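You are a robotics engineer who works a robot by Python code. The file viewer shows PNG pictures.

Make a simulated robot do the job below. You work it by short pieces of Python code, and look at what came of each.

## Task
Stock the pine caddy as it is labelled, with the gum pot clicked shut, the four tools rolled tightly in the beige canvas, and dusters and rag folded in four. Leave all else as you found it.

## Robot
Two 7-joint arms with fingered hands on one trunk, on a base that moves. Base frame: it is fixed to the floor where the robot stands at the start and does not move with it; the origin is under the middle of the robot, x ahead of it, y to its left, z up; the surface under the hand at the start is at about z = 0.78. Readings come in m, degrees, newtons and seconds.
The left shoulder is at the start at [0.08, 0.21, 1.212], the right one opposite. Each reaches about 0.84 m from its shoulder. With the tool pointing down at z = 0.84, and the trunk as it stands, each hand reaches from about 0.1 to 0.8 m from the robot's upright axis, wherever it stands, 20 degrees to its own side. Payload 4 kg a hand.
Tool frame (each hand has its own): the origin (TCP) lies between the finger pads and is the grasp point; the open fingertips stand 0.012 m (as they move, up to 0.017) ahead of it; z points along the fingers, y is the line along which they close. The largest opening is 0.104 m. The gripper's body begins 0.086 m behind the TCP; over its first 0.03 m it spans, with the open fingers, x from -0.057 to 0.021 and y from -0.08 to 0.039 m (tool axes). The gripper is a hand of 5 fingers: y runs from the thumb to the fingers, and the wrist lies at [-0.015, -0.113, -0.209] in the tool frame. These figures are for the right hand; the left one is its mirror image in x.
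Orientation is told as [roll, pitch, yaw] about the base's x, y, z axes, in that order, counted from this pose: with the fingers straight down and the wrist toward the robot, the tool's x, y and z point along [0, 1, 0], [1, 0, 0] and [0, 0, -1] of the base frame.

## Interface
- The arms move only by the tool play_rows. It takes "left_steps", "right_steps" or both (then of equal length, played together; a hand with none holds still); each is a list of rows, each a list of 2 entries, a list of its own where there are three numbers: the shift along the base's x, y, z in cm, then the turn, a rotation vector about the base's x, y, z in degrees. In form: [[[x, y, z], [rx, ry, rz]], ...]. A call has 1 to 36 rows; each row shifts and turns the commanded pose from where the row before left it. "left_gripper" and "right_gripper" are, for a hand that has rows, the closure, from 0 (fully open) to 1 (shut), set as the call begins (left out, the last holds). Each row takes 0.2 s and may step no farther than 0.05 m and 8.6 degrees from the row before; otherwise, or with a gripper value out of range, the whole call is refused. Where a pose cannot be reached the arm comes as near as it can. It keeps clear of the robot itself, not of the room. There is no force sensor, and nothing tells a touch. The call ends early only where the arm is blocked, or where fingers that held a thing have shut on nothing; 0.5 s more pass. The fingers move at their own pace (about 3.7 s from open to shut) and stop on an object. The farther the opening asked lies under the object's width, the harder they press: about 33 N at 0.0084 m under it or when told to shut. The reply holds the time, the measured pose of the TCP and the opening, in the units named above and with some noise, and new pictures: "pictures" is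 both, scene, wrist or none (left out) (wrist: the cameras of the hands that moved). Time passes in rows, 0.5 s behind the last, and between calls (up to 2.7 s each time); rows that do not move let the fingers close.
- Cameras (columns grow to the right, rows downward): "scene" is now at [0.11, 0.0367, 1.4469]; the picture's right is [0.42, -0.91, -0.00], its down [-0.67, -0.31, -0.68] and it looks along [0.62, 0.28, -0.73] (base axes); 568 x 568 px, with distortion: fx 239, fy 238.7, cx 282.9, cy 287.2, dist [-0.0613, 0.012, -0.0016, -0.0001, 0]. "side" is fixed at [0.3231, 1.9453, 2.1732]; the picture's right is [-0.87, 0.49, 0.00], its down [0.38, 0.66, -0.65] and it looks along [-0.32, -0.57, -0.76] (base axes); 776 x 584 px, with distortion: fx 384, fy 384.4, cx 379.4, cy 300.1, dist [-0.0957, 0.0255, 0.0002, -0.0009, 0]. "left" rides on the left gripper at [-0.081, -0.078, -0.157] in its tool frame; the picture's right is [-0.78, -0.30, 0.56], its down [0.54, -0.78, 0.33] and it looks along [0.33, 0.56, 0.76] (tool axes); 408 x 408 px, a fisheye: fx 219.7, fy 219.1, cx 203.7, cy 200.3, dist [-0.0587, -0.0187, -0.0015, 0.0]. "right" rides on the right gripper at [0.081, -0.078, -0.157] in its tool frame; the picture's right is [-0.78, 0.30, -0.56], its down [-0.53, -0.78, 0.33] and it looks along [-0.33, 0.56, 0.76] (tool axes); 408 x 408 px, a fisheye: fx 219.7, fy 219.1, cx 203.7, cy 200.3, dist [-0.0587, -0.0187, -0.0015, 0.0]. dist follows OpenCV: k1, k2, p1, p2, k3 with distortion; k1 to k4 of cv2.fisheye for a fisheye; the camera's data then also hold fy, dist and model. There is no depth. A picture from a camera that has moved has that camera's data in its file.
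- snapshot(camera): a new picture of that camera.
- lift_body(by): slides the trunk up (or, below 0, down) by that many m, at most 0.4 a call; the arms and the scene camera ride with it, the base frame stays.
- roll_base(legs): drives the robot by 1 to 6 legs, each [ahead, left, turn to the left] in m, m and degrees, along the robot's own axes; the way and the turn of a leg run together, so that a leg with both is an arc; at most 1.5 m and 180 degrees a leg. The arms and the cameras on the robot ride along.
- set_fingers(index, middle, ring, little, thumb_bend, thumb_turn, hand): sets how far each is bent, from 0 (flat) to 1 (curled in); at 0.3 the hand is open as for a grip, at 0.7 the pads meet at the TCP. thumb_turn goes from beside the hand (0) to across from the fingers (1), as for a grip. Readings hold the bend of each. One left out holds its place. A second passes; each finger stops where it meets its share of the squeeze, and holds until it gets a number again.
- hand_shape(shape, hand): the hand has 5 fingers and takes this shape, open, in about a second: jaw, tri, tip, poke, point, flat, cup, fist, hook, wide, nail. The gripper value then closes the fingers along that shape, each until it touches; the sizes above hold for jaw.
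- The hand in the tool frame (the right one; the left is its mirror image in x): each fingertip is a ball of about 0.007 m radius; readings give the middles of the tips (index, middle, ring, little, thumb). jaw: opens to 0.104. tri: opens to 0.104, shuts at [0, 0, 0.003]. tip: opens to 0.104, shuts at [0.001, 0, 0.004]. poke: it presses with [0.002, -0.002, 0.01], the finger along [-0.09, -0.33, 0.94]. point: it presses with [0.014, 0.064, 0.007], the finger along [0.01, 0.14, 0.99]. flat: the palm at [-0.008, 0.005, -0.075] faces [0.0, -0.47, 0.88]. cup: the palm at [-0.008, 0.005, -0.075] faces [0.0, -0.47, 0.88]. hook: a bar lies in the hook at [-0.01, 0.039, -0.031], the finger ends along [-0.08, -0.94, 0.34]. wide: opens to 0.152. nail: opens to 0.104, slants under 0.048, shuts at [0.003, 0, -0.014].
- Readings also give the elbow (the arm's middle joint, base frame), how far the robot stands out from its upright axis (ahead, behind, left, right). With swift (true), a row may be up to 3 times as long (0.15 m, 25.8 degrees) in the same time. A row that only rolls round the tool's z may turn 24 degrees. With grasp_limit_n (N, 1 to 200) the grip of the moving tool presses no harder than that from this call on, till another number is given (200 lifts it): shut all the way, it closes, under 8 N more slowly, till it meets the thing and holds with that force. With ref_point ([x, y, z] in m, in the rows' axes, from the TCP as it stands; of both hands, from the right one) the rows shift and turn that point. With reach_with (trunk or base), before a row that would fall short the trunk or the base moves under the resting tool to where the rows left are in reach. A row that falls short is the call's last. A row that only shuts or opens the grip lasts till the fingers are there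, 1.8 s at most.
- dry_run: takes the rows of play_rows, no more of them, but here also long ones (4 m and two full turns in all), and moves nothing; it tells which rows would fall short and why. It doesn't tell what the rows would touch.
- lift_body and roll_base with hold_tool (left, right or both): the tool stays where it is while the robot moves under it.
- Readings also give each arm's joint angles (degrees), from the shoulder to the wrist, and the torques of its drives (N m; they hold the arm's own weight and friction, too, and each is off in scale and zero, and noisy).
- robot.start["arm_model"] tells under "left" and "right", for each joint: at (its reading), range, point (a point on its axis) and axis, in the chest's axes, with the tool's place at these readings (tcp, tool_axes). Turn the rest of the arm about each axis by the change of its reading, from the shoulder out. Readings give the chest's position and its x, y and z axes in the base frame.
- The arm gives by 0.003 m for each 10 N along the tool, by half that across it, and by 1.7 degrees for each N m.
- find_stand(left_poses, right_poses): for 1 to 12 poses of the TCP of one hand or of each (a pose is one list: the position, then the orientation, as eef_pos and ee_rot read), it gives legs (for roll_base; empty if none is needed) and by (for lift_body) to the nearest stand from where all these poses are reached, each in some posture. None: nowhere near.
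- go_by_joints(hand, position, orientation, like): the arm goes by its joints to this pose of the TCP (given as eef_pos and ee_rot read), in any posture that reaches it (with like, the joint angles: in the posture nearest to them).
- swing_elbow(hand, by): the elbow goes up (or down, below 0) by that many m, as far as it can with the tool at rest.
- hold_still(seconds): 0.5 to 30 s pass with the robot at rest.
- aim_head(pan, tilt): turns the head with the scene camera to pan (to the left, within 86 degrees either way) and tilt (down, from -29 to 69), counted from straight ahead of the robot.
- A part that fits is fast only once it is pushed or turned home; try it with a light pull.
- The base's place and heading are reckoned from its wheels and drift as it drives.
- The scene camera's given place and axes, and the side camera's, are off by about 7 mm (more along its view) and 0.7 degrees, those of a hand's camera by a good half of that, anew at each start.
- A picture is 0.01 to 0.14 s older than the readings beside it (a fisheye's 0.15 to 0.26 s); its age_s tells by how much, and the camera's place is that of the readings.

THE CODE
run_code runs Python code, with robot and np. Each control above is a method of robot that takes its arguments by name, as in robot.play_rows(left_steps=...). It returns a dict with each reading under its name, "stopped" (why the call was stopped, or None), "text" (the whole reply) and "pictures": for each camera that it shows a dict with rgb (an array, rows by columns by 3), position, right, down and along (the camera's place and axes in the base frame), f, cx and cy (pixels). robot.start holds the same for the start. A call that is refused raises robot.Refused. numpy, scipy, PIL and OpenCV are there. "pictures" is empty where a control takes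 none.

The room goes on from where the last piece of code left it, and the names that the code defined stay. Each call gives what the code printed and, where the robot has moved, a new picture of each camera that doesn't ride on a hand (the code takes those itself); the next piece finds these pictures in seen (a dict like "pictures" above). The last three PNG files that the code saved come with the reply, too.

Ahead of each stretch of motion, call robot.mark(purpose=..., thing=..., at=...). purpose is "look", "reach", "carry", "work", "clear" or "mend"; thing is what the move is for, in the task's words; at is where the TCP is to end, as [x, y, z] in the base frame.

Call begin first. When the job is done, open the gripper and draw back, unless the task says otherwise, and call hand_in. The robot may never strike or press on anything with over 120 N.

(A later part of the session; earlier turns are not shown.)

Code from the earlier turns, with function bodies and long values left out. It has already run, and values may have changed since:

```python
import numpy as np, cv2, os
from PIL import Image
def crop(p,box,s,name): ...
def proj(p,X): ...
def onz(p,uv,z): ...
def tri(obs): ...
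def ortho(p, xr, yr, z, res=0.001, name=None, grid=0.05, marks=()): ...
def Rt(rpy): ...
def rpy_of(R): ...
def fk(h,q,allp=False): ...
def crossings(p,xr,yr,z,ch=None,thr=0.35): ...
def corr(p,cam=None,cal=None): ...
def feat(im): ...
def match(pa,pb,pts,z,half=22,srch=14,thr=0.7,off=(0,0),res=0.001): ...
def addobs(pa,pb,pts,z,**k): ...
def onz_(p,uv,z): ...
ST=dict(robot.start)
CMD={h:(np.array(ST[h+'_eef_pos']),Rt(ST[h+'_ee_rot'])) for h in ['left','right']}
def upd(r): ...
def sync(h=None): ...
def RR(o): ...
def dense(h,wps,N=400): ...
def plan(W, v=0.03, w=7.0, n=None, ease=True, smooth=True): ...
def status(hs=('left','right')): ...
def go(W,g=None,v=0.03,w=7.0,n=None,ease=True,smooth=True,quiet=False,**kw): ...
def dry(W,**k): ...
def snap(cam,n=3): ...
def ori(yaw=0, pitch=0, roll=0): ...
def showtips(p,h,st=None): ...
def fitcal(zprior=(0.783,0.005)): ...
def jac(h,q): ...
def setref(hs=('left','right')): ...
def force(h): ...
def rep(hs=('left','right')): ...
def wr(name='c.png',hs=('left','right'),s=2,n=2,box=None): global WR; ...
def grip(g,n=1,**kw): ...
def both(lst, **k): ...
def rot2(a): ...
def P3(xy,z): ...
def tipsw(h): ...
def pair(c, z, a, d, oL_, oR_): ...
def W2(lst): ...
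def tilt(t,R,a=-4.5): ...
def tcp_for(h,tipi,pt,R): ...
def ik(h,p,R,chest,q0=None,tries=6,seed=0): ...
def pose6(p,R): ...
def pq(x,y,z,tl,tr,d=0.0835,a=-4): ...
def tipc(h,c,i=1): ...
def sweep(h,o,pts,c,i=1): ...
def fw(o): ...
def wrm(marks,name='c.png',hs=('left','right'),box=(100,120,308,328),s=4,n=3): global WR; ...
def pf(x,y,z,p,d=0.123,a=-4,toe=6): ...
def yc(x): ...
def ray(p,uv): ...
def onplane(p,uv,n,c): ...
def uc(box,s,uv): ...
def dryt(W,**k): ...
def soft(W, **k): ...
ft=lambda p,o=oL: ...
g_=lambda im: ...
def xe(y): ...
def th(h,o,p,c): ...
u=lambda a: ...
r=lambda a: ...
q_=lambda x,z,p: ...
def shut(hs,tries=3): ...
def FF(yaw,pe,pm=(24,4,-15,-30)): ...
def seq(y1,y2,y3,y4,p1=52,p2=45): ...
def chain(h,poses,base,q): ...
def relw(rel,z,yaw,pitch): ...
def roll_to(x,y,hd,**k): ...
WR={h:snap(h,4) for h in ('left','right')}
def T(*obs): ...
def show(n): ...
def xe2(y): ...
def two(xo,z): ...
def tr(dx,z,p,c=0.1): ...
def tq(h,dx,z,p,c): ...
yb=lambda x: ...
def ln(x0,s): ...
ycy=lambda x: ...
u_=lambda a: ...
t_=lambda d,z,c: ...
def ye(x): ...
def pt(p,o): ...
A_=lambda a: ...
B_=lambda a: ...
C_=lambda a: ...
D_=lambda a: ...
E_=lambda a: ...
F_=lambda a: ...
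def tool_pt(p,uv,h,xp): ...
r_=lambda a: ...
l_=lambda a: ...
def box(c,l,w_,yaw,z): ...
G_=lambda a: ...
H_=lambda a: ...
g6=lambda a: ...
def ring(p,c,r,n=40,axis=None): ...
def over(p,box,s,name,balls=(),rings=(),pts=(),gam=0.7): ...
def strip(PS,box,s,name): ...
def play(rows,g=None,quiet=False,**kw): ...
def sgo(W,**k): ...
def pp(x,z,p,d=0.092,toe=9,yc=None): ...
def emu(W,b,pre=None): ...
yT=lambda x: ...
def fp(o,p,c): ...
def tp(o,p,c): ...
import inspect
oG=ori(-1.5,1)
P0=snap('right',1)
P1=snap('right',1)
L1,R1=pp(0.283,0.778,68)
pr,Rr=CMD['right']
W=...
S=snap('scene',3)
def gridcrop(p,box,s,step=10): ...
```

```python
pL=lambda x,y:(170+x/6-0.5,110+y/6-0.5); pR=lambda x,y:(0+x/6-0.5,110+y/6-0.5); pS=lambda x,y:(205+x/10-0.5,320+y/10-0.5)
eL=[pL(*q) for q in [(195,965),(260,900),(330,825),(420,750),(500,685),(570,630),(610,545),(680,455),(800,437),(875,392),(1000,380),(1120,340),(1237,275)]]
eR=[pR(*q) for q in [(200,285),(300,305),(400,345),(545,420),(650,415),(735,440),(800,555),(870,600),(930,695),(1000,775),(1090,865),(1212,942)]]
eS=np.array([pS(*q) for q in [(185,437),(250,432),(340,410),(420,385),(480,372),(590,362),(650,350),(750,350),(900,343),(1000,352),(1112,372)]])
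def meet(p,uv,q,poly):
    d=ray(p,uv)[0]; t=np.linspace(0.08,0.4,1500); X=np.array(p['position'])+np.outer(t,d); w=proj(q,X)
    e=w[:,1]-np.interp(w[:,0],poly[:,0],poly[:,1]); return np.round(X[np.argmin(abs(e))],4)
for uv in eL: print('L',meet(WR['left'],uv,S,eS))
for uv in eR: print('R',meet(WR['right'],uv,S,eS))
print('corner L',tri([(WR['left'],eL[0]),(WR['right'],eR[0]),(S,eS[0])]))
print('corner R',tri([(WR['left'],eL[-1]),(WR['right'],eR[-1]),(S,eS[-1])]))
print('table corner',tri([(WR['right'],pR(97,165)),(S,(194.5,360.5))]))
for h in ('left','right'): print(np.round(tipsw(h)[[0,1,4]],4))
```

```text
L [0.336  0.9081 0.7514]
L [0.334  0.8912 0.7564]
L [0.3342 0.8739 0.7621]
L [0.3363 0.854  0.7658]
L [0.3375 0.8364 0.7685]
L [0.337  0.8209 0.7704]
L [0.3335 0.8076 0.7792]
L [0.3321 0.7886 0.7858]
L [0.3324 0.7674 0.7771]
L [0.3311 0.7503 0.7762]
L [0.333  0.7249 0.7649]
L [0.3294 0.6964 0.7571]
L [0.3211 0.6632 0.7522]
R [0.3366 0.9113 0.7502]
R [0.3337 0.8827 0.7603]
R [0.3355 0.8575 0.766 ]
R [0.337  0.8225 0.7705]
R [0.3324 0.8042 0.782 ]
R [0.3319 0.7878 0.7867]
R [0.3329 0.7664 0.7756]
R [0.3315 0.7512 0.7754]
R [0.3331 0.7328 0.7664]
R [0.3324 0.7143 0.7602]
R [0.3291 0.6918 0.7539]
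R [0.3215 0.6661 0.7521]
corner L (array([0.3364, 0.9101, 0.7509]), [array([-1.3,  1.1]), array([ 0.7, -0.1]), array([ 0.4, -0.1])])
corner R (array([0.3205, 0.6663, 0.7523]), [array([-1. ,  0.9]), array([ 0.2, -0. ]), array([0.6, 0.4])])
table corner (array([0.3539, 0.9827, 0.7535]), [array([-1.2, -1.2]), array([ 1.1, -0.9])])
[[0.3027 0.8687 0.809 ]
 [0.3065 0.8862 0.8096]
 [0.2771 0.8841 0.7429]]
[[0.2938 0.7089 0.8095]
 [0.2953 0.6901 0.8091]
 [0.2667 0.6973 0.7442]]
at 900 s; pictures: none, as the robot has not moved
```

```python
oL=L1[1]; oR=R1[1]; xeL=0.3515; xeR=0.3448
def PP(dx,z,dz=0): return ((np.array([xeL+dx,0.8775,z+dz]),oL),(np.array([xeR+dx,0.6945,z]),oR))
setref()
robot.mark(purpose='reach',thing='beige canvas',at=[xeL-0.014,0.8775,0.787])
sgo(W2([PP(-0.03,0.7755,0.002),PP(0.0005,0.7755,0.002)]),v=0.02,quiet=True)
rep()
for h in ('left','right'): print(np.round(tipsw(h)[[0,1,4]],4))
A1={h:snap(h,1) for h in ('left','right')}
soft(W2([PP(-0.0065,0.786)]),g={'left':0.78,'right':0.78},n=6,ease=False,quiet=True)
rep()
for h in ('left','right'): print(np.round(tipsw(h)[[0,1,4]],4))
wr('b.png',s=2,n=1)
strip([A1['left'],A1['right']],(130,150,290,330),4,'a.png')
strip([WR['left'],WR['right']],(130,150,290,330),4,'c.png')
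```

```text
l cmd z 0.7775 err [0.2 0.6 0.5] F [-2.4  0.2 -0.5] gap 0.0572 tipz [  4.4   4.1 -56.3 -62.2   2.8] tipy [ 34.9  35.5  -6.9  -7.7 -36.9]
r cmd z 0.7755 err [ 0.4  0.8 -0.3] F [-5.6 -1.4 -0.2] gap 0.0565 tipz [  3.8   3.6 -55.5 -61.8   2.3] tipy [ 35.8  35.3  -7.6  -8.3 -35.3]
[[0.367  0.8657 0.8088]
 [0.3708 0.8832 0.8094]
 [0.3414 0.8811 0.7427]]
[[0.3617 0.7061 0.8069]
 [0.3632 0.6873 0.8065]
 [0.3346 0.6945 0.7416]]
l cmd z 0.7860 err [-0.1  0.   0.3] F [-1.9 -0.  -0.4] gap 0.022 tipz [  3.9   4.1 -56.3 -62.7   3.2] tipy [ 17.7  17.9  -6.9  -7.6 -18.4]
r cmd z 0.7860 err [0.4 1.4 0.1] F [-3.2 -0.6 -0.6] gap 0.022 tipz [  2.9   4.2 -56.2 -61.8   3.1] tipy [ 18.1  17.9  -7.   -8.3 -18.8]
[[0.3529 0.8662 0.8013]
 [0.3569 0.8833 0.8014]
 [0.3412 0.8787 0.768 ]]
[[0.3472 0.7058 0.8018]
 [0.3502 0.6877 0.8011]
 [0.3345 0.6955 0.7675]]
at 904 s; pictures: scene, side, b.png, a.png, c.png
```

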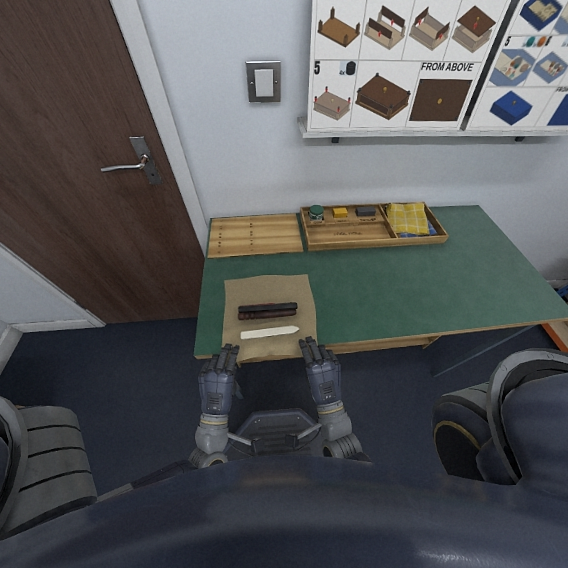

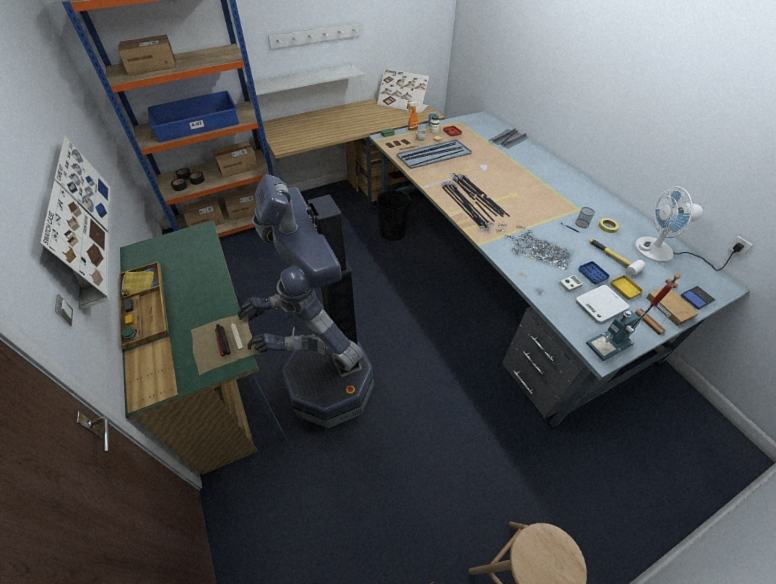

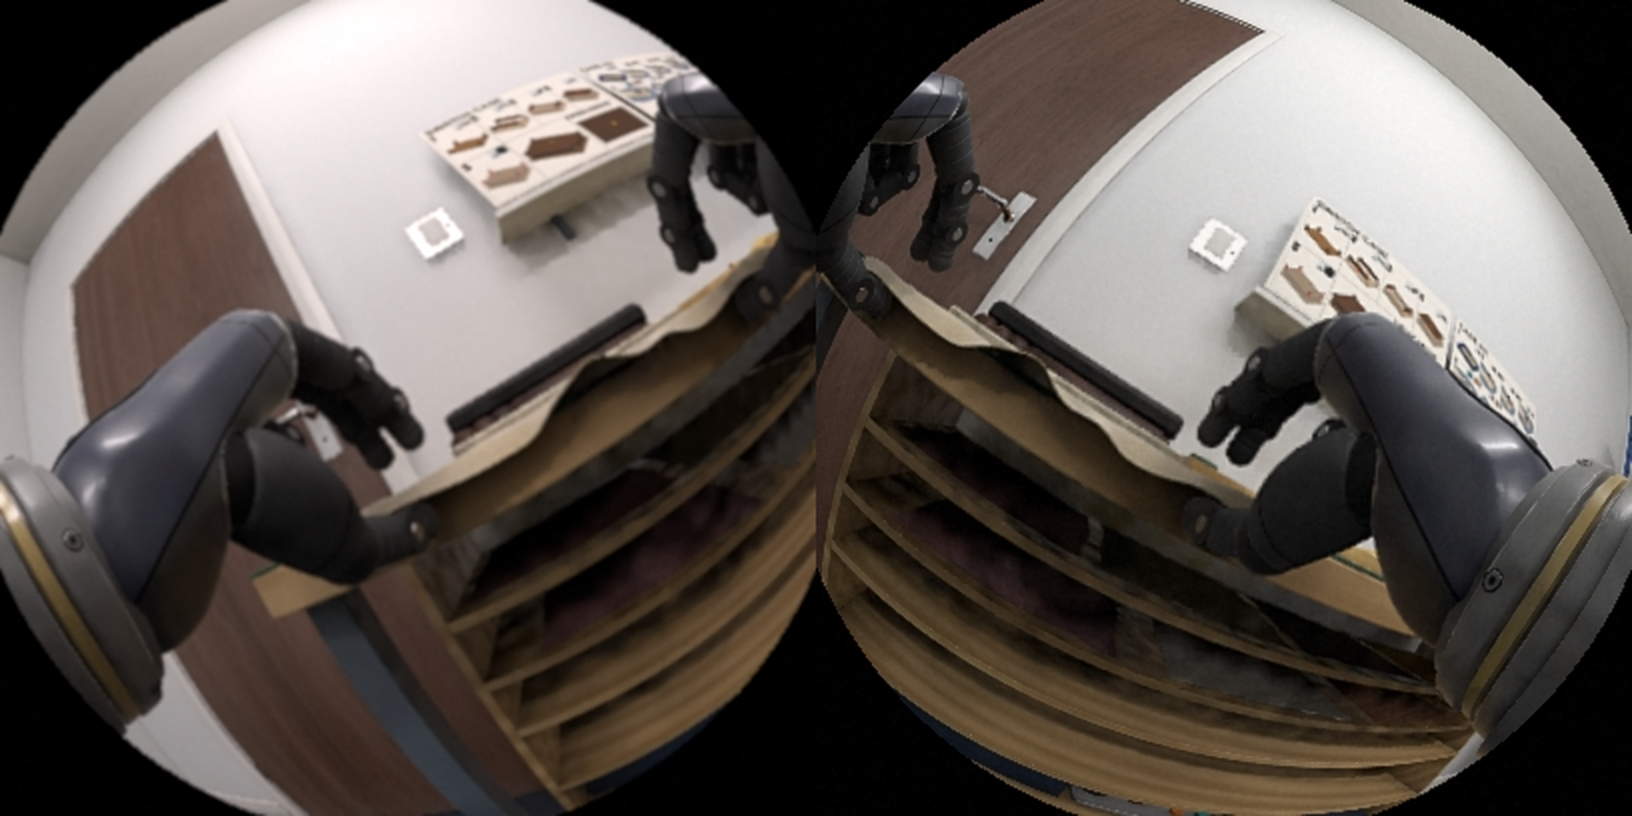

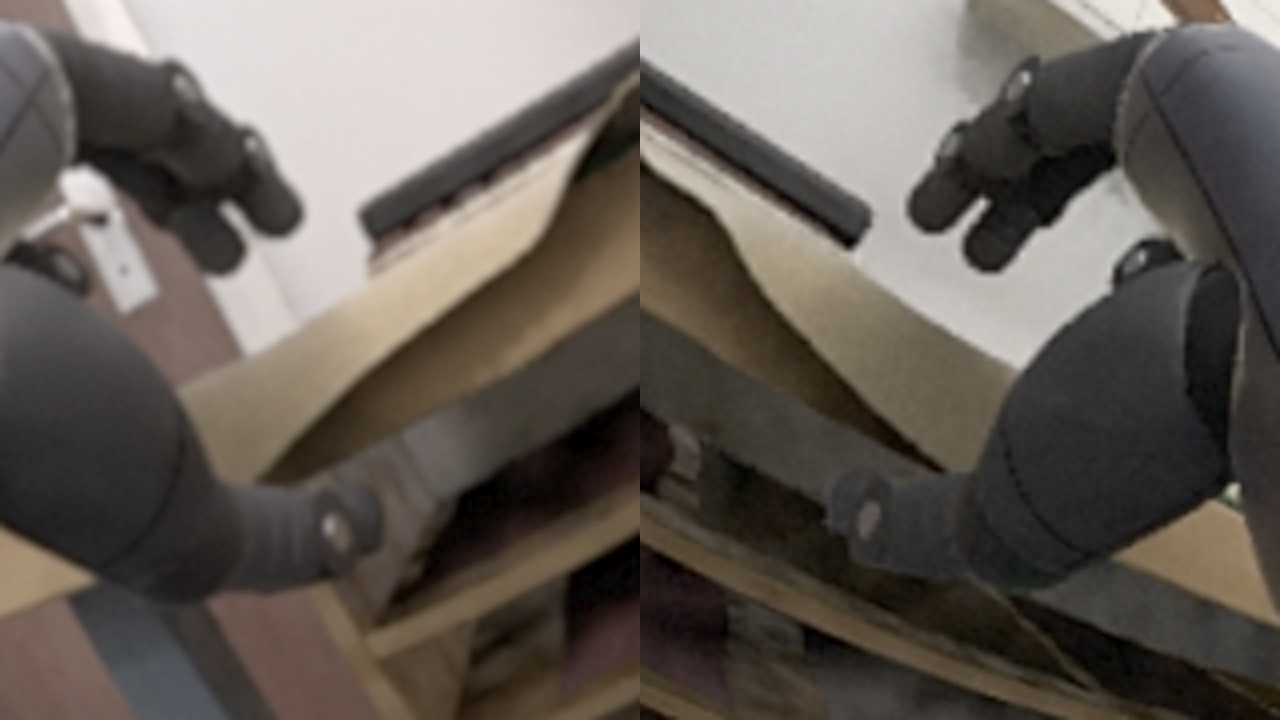

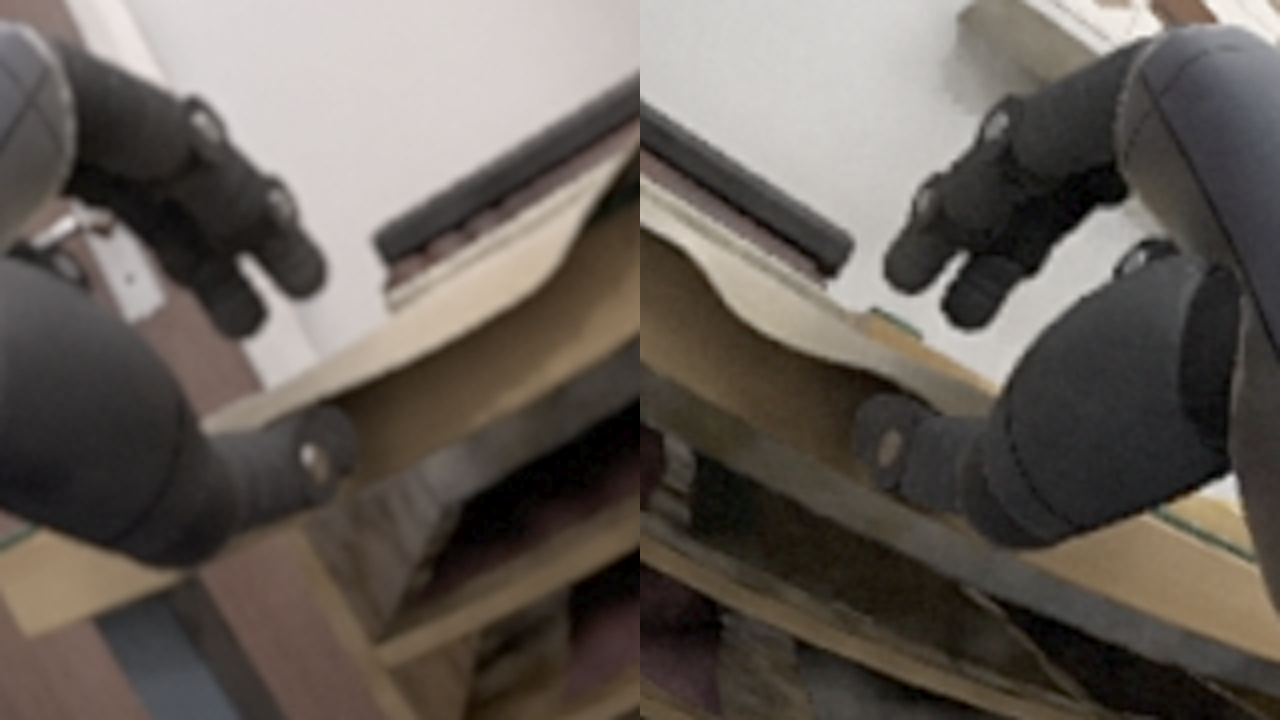

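```python
soft(W2([PP(-0.0135,0.7868)]),g={'left':1.0,'right':1.0},n=4,ease=False,quiet=True,grasp_limit_n=200)
rep()
d=[np.array(ST[h+'_fingertips'])[:2,1].mean()-ST[h+'_fingertips'][4][1] for h in ('left','right')]
print(d)
if max(d)>0.0185: shut(['left','right'],tries=1)
rep()
for h in ('left','right'): print(np.round(tipsw(h)[[0,1,4]],4))
wr('b.png',s=2,n=1)
strip([WR['left'],WR['right']],(130,150,290,330),4,'c.png')
S=snap('scene',2); ortho(S,(0.28,0.64),(0.60,0.96),0.786,0.0005,'a.png')
```

```text
l cmd z 0.7868 err [-0.4  0.3  0.1] F [-0.8 -0.3  0.2] gap 0.0 tipz [  3.8   4.7 -56.3 -61.8   4.1] tipy [ 2.9  2.5 -6.9 -7.9 -9.1]
r cmd z 0.7868 err [0.6 1.4 0.4] F [-3.9 -0.6 -0.2] gap 0.0 tipz [  4.2   4.7 -56.2 -61.8   3.8] tipy [ 1.1  2.8 -7.  -8.3 -7.2]
[np.float64(0.011800000000000001), np.float64(0.00915)]
l cmd z 0.7868 err [-0.4  0.3  0.1] F [-0.8 -0.3  0.2] gap 0.0 tipz [  3.8   4.7 -56.3 -61.8   4.1] tipy [ 2.9  2.5 -6.9 -7.9 -9.1]
r cmd z 0.7868 err [0.6 1.4 0.4] F [-3.9 -0.6 -0.2] gap 0.0 tipz [  4.2   4.7 -56.2 -61.8   3.8] tipy [ 1.1  2.8 -7.  -8.3 -7.2]
[[0.3402 0.8681 0.7882]
 [0.3447 0.8853 0.7874]
 [0.338  0.8778 0.7769]]
[[0.3352 0.7063 0.7866]
 [0.3381 0.6881 0.788 ]
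 [0.3329 0.6943 0.7791]]
at 906 s; pictures: scene, side, b.png, c.png, a.png
```

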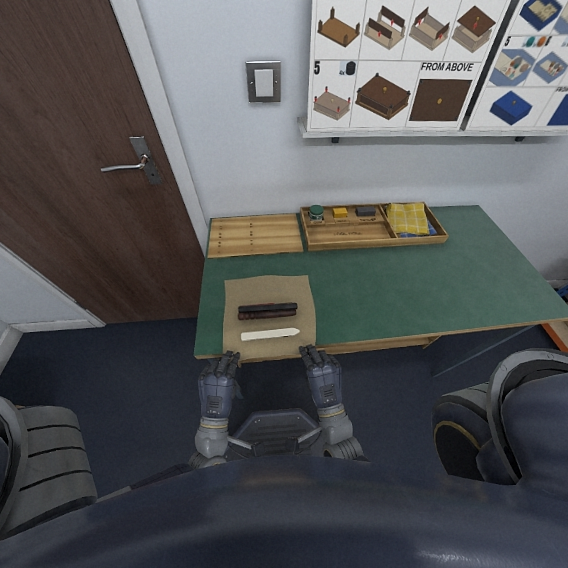

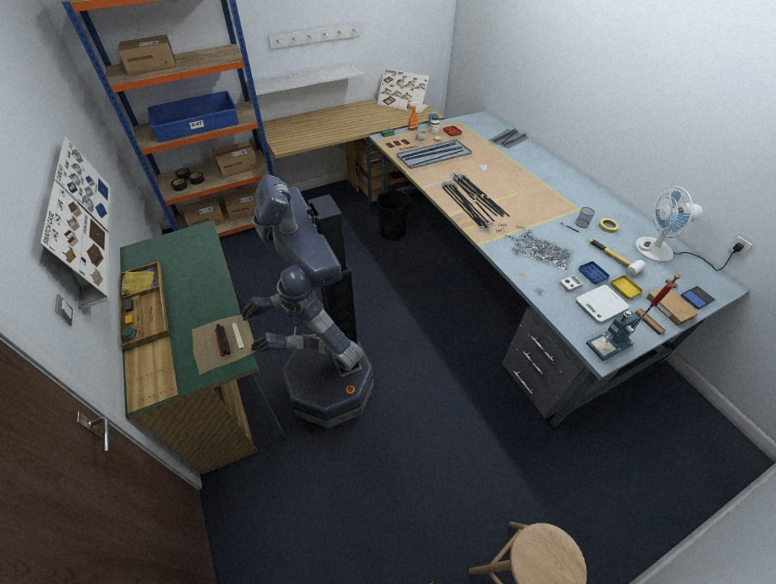

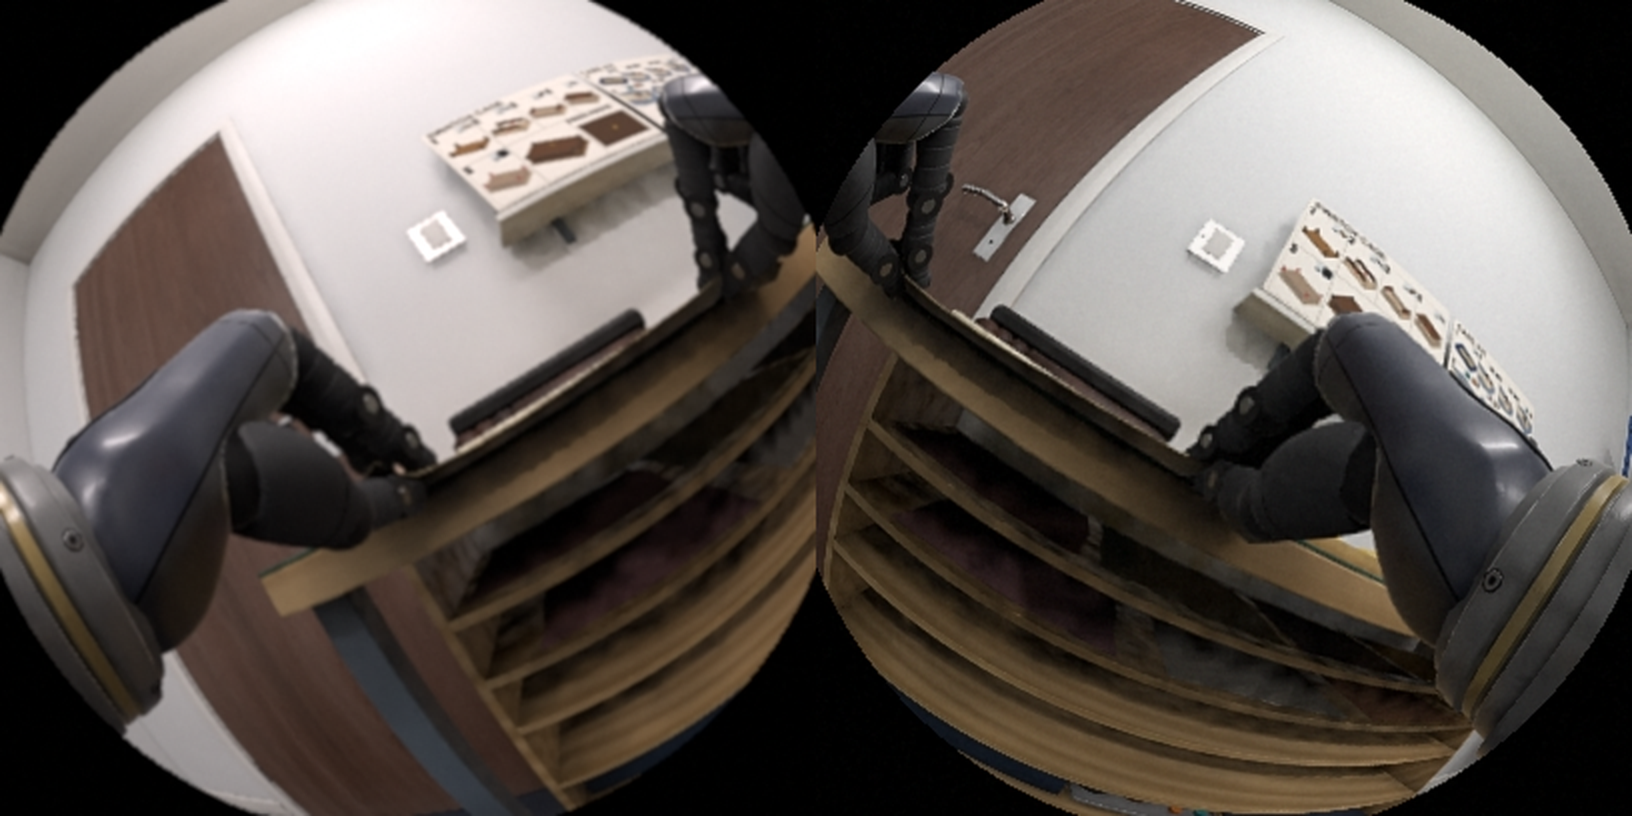

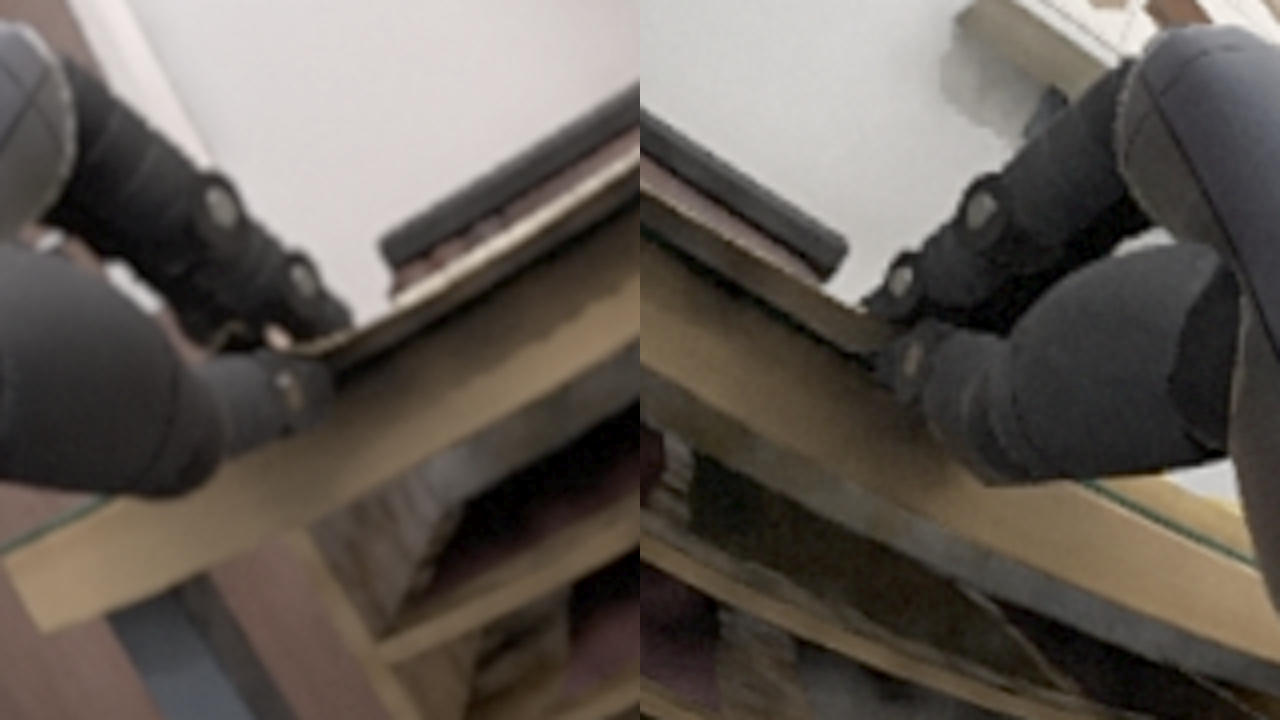

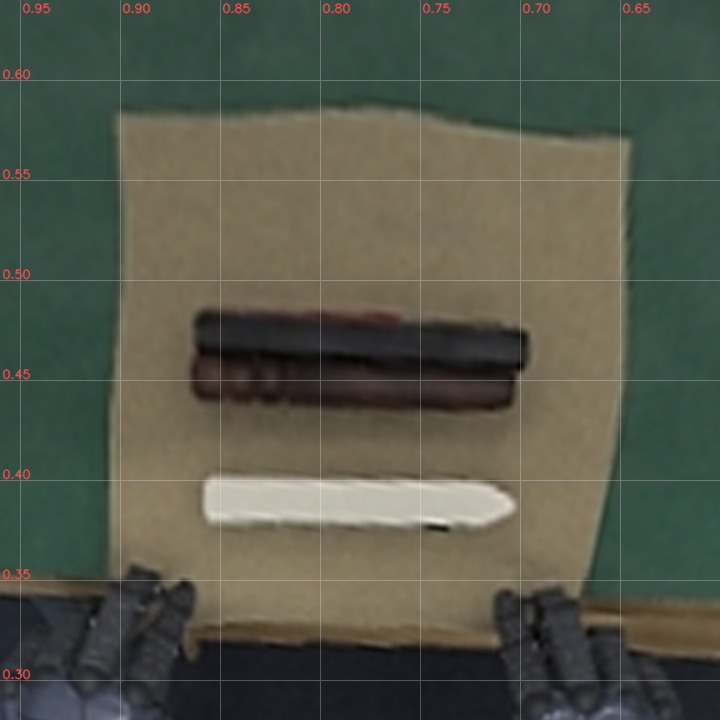

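```python
def PF(x,z,p,d=0.0915,a=-2.0,toe=9):
    yc_=0.786-(x-0.3375)*0.042
    l,r_0=pair((x,yc_),z,a,d,ori(-3.2-toe,p),ori(-3.2+toe,p))
    off=np.array([0,-0.003,0.004])
    return ((l[0]-l[1]@off,l[1]),(r_0[0]-r_0[1]@off,r_0[1]))
print(PF(0.3375,0.783,68)[0][0],CMD['left'][0],PF(0.3375,0.783,68)[1][0],CMD['right'][0])
D0=snap('side',3)
robot.mark(purpose='work',thing='beige canvas',at=[0.424,0.874,0.875])
W=W2([PF(0.342,0.803,66),PF(0.358,0.822,58),PF(0.385,0.840,46),PF(0.402,0.851,38)])
sgo(W,v=0.012,w=5,quiet=True)
D1=snap('side',3); B1={h:snap(h,1) for h in ('left','right')}
rep()
strip([D0,D1],(185,300,275,385),8,'c.png')
strip([B1['left'],B1['right']],(0,0,408,408),2,'b.png')
```

```text
[0.33816677 0.87799052 0.78727998] [0.338  0.8775 0.7868] [0.33173501 0.69429452 0.78727998] [0.3313 0.6945 0.7868]
l cmd z 0.8560 err [-0.2  0.1 -0.3] F [-6.4  4.2 -1.2] gap 0.0 tipz [  4.1   5.1 -64.3 -70.    4.1] tipy [ 1.   1.6 -4.3 -5.9 -4.7]
r cmd z 0.8560 err [-0.7  0.7  1. ] F [-0.7 -1.  -2.3] gap 0.0 tipz [  4.5   3.3 -65.8 -71.3   2.1] tipy [ 2.9 -1.9 -4.7 -6.  -0.6]
at 910 s; pictures: scene, side, c.png, b.png
```

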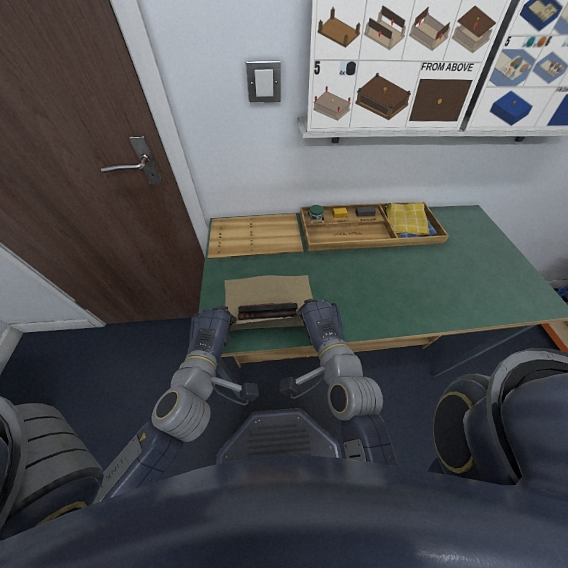

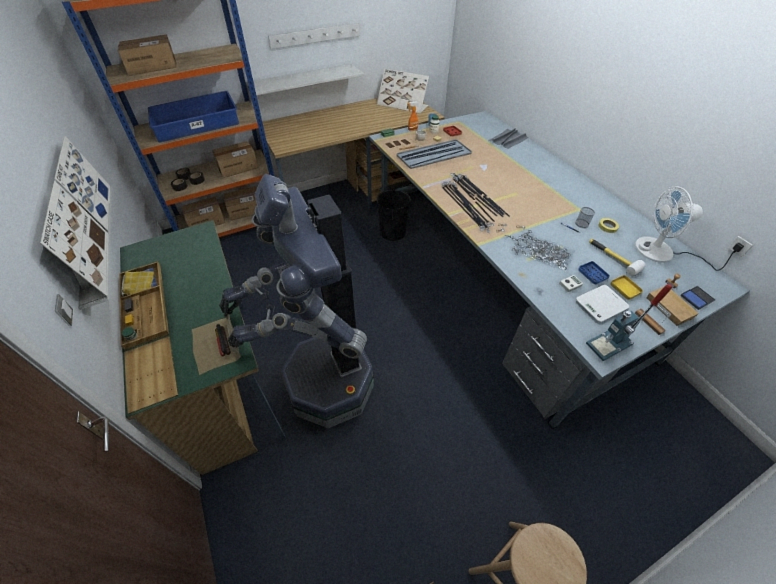

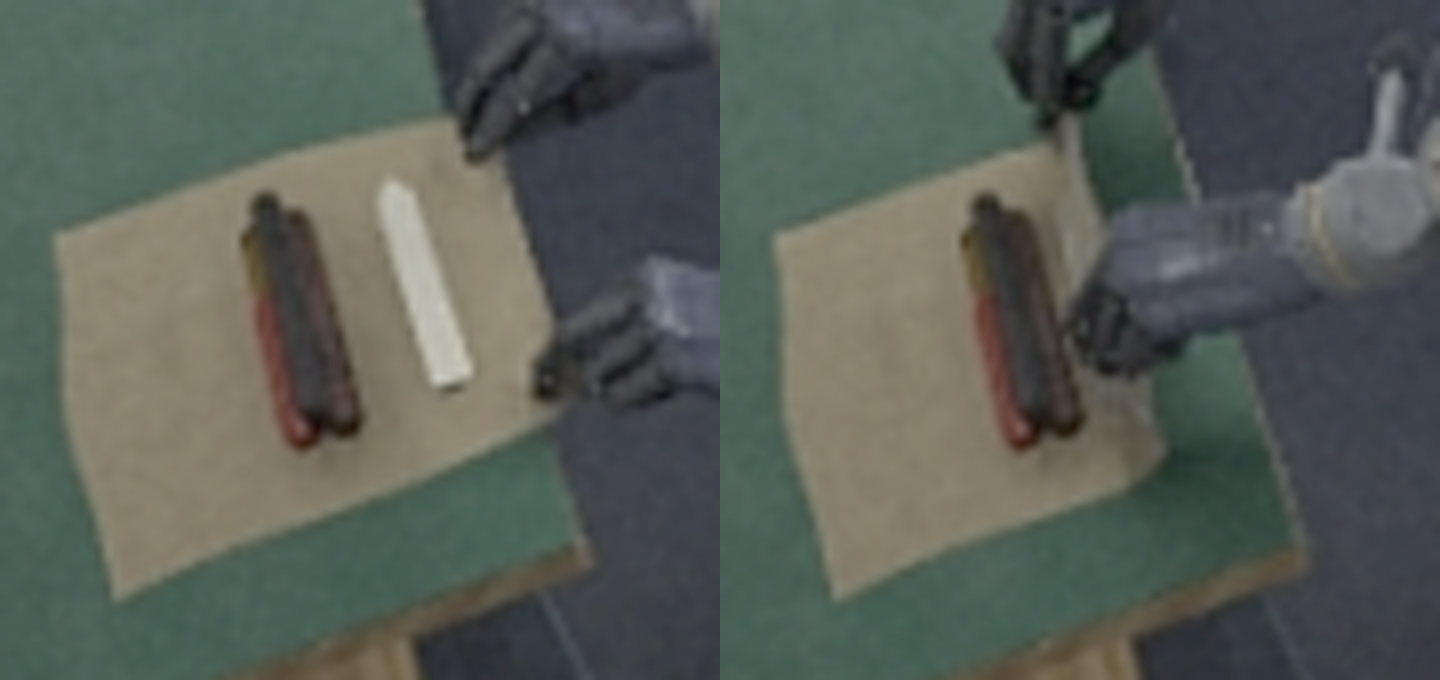

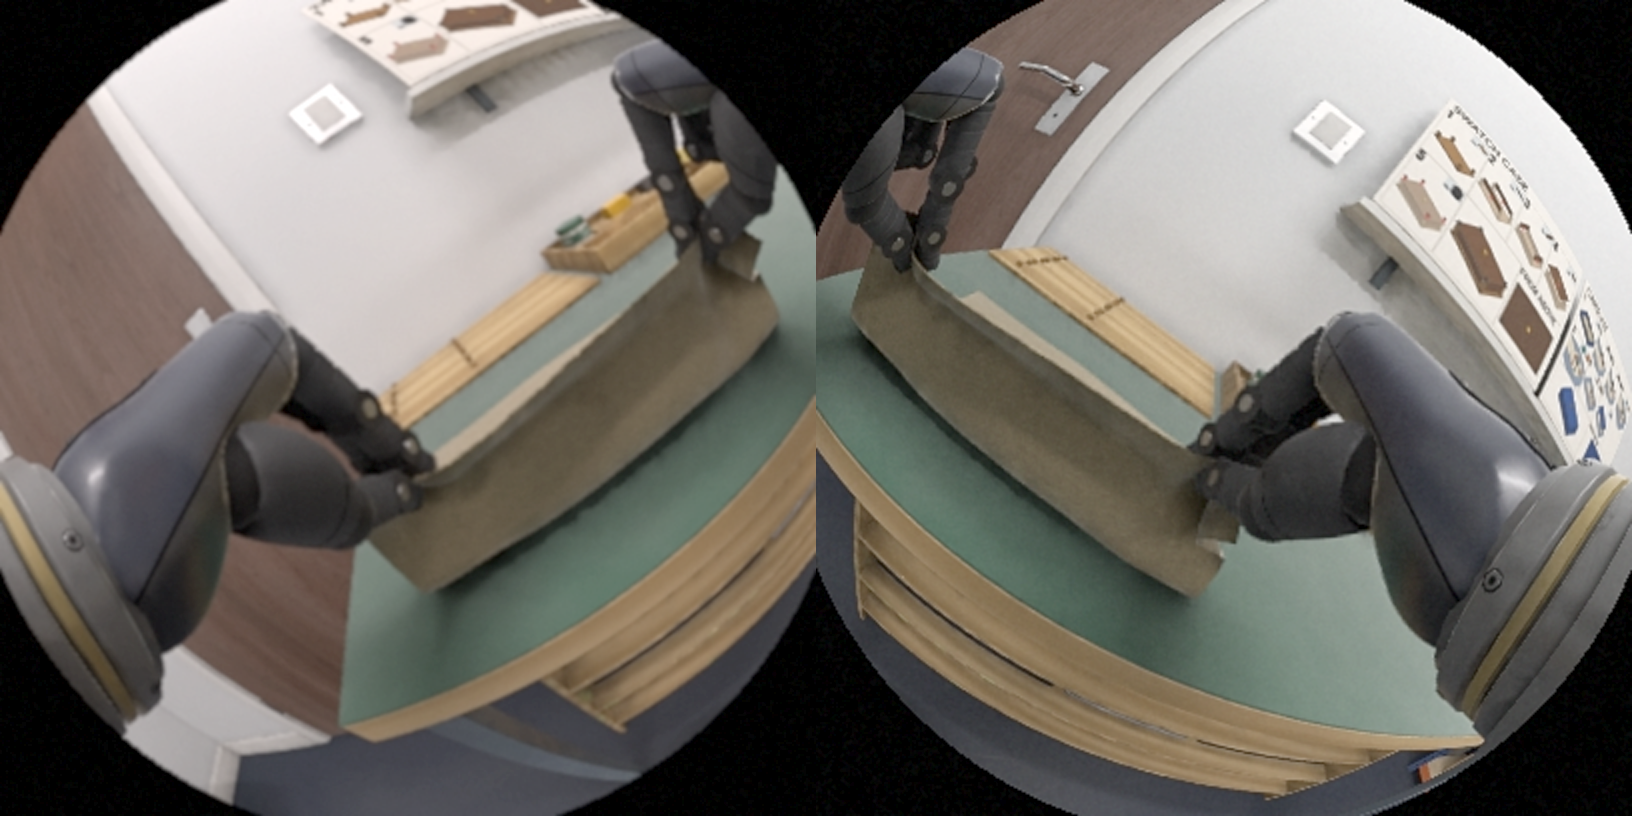

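```python
W=W2([PF(0.412,0.862,32),PF(0.4275,0.873,24)])
sgo(W,v=0.006,w=4,quiet=True)
D2=snap('side',3); B2={h:snap(h,1) for h in ('left','right')}
rep()
strip([D1,D2],(185,300,275,385),8,'c.png')
strip([B2['left'],B2['right']],(0,0,408,408),2,'b.png')
S=snap('scene',2); ortho(S,(0.33,0.64),(0.60,0.96),0.786,0.0005,'a.png')
```

```text
l cmd z 0.8779 err [-0.3 -0.2 -0.1] F [-11.5   5.1  -1.1] gap 0.0 tipz [  4.1   5.1 -64.3 -70.    4.1] tipy [ 1.   1.6 -4.3 -5.9 -4.7]
r cmd z 0.8779 err [-0.4  0.5  0.1] F [-2.6  0.1 -1. ] gap 0.0 tipz [  5.    3.3 -65.8 -71.3   2.1] tipy [ 4.  -1.9 -4.7 -6.  -0.6]
at 912 s; pictures: scene, side, c.png, b.png, a.png
```

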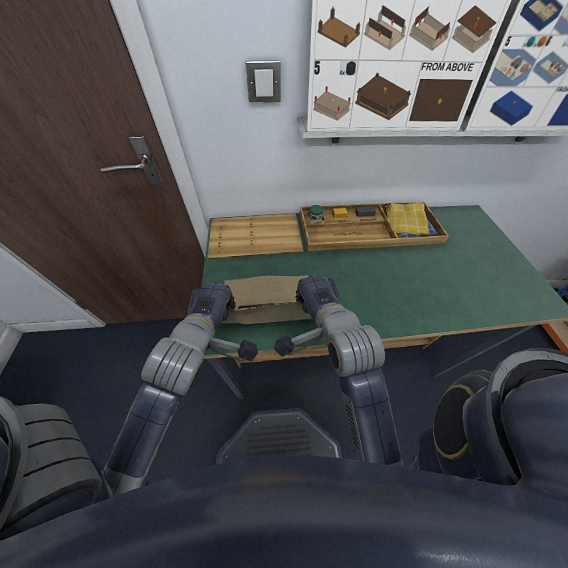

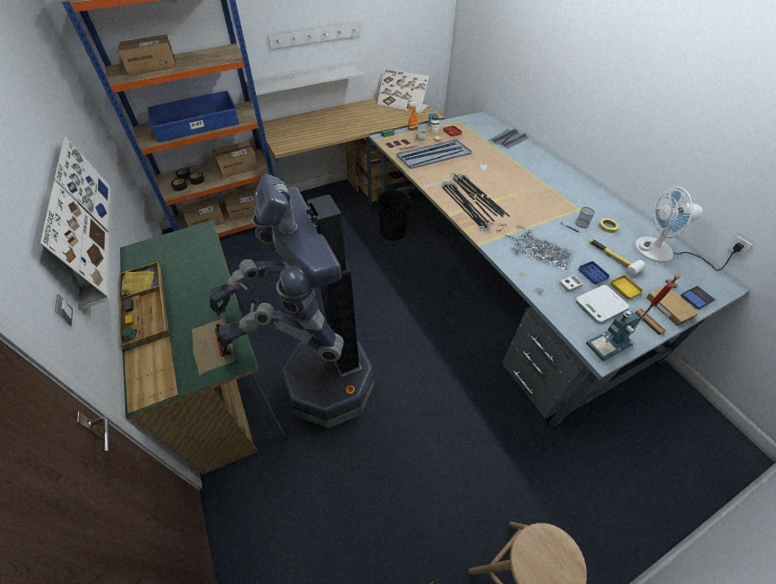

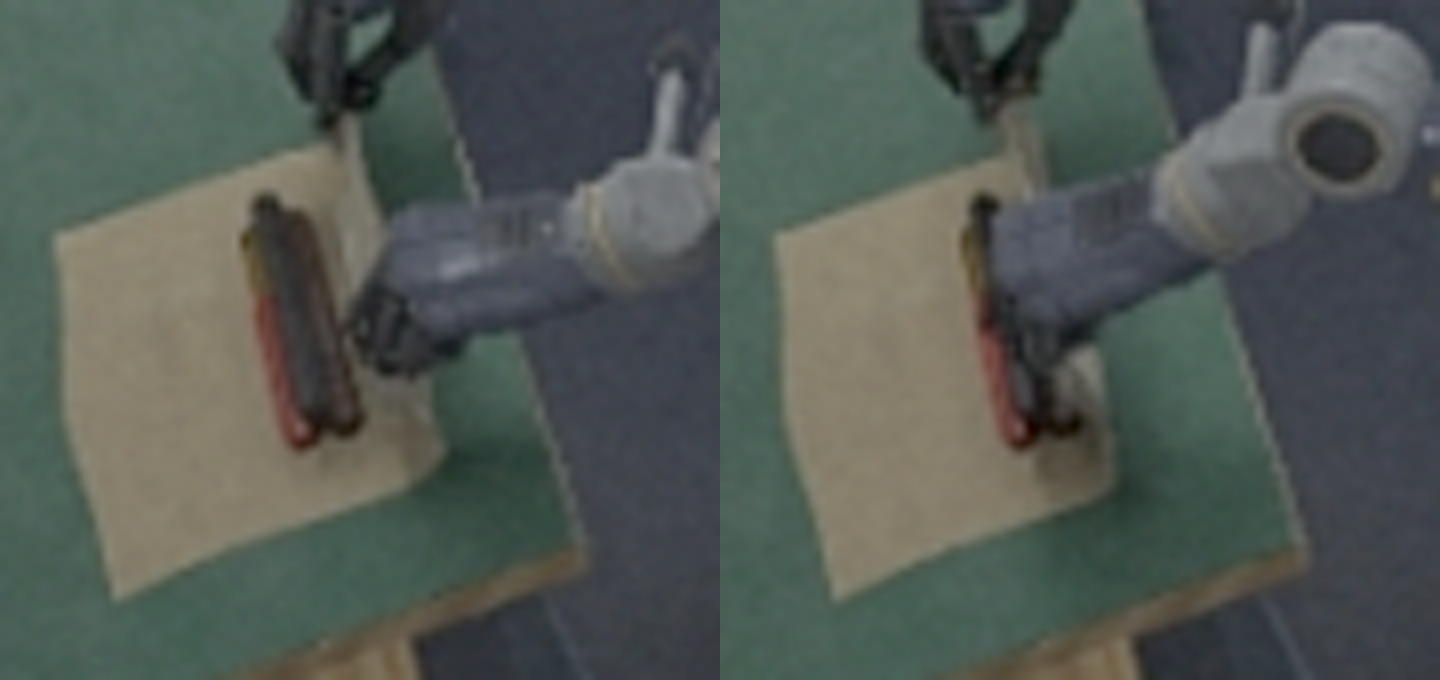

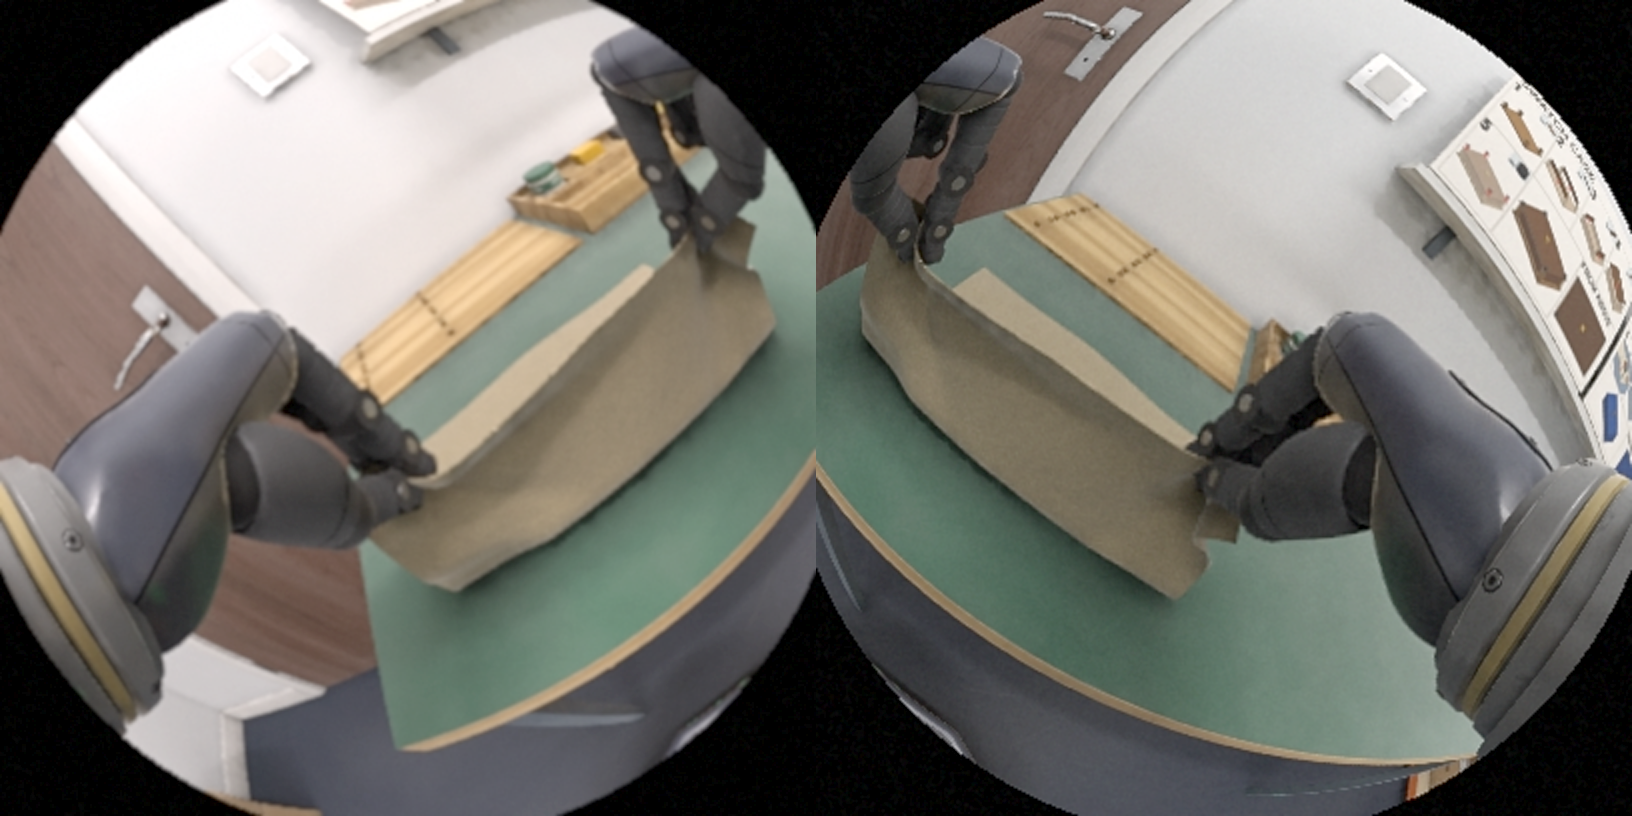

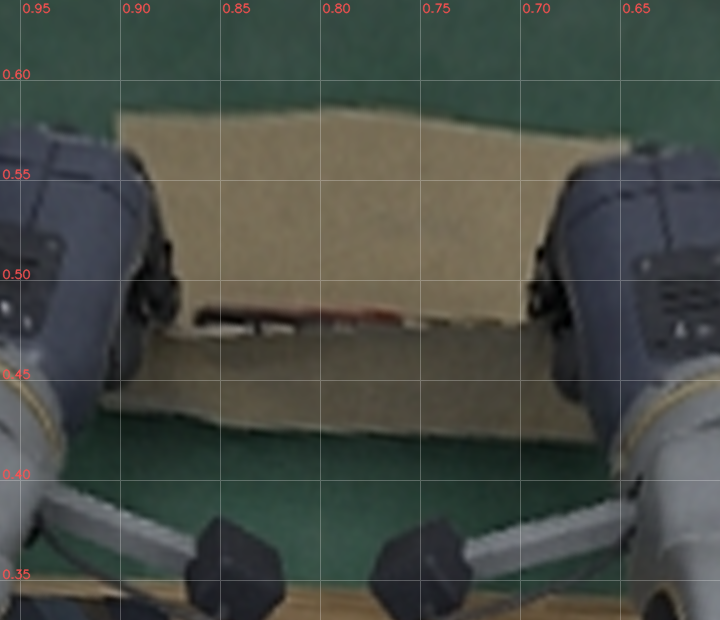

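```python
Wa=[PF(0.450,0.872,16),PF(0.471,0.860,8),PF(0.488,0.838,0)]
Wb=[PF(0.4925,0.822,-6),PF(0.492,0.812,-10)]
print(dryt(W2(Wa+Wb)))
robot.mark(purpose='work',thing='beige canvas',at=[0.497,0.871,0.816])
sgo(W2(Wa),v=0.008,w=4,quiet=True)
D3=snap('side',3); B3={h:snap(h,1) for h in ('left','right')}
rep()
strip([D2,D3],(185,300,275,385),8,'c.png')
strip([B3['left'],B3['right']],(0,0,408,408),2,'b.png')
S=snap('scene',2); ortho(S,(0.33,0.64),(0.60,0.96),0.786,0.0005,'a.png')
```

```text
every row is in reach
l cmd z 0.8420 err [-0.1 -0.1  0. ] F [-6.1  3.3 -8.5] gap 0.0 tipz [  4.1   5.9 -64.3 -70.    4.1] tipy [ 1.   2.1 -4.3 -5.9 -4.7]
r cmd z 0.8420 err [0.3 0.1 0.2] F [  3.    6.  -13.2] gap 0.0 tipz [  5.5   3.3 -65.8 -71.3   1.1] tipy [ 4.6 -1.9 -4.7 -6.  -0.2]
at 915 s; pictures: scene, side, c.png, b.png, a.png
```

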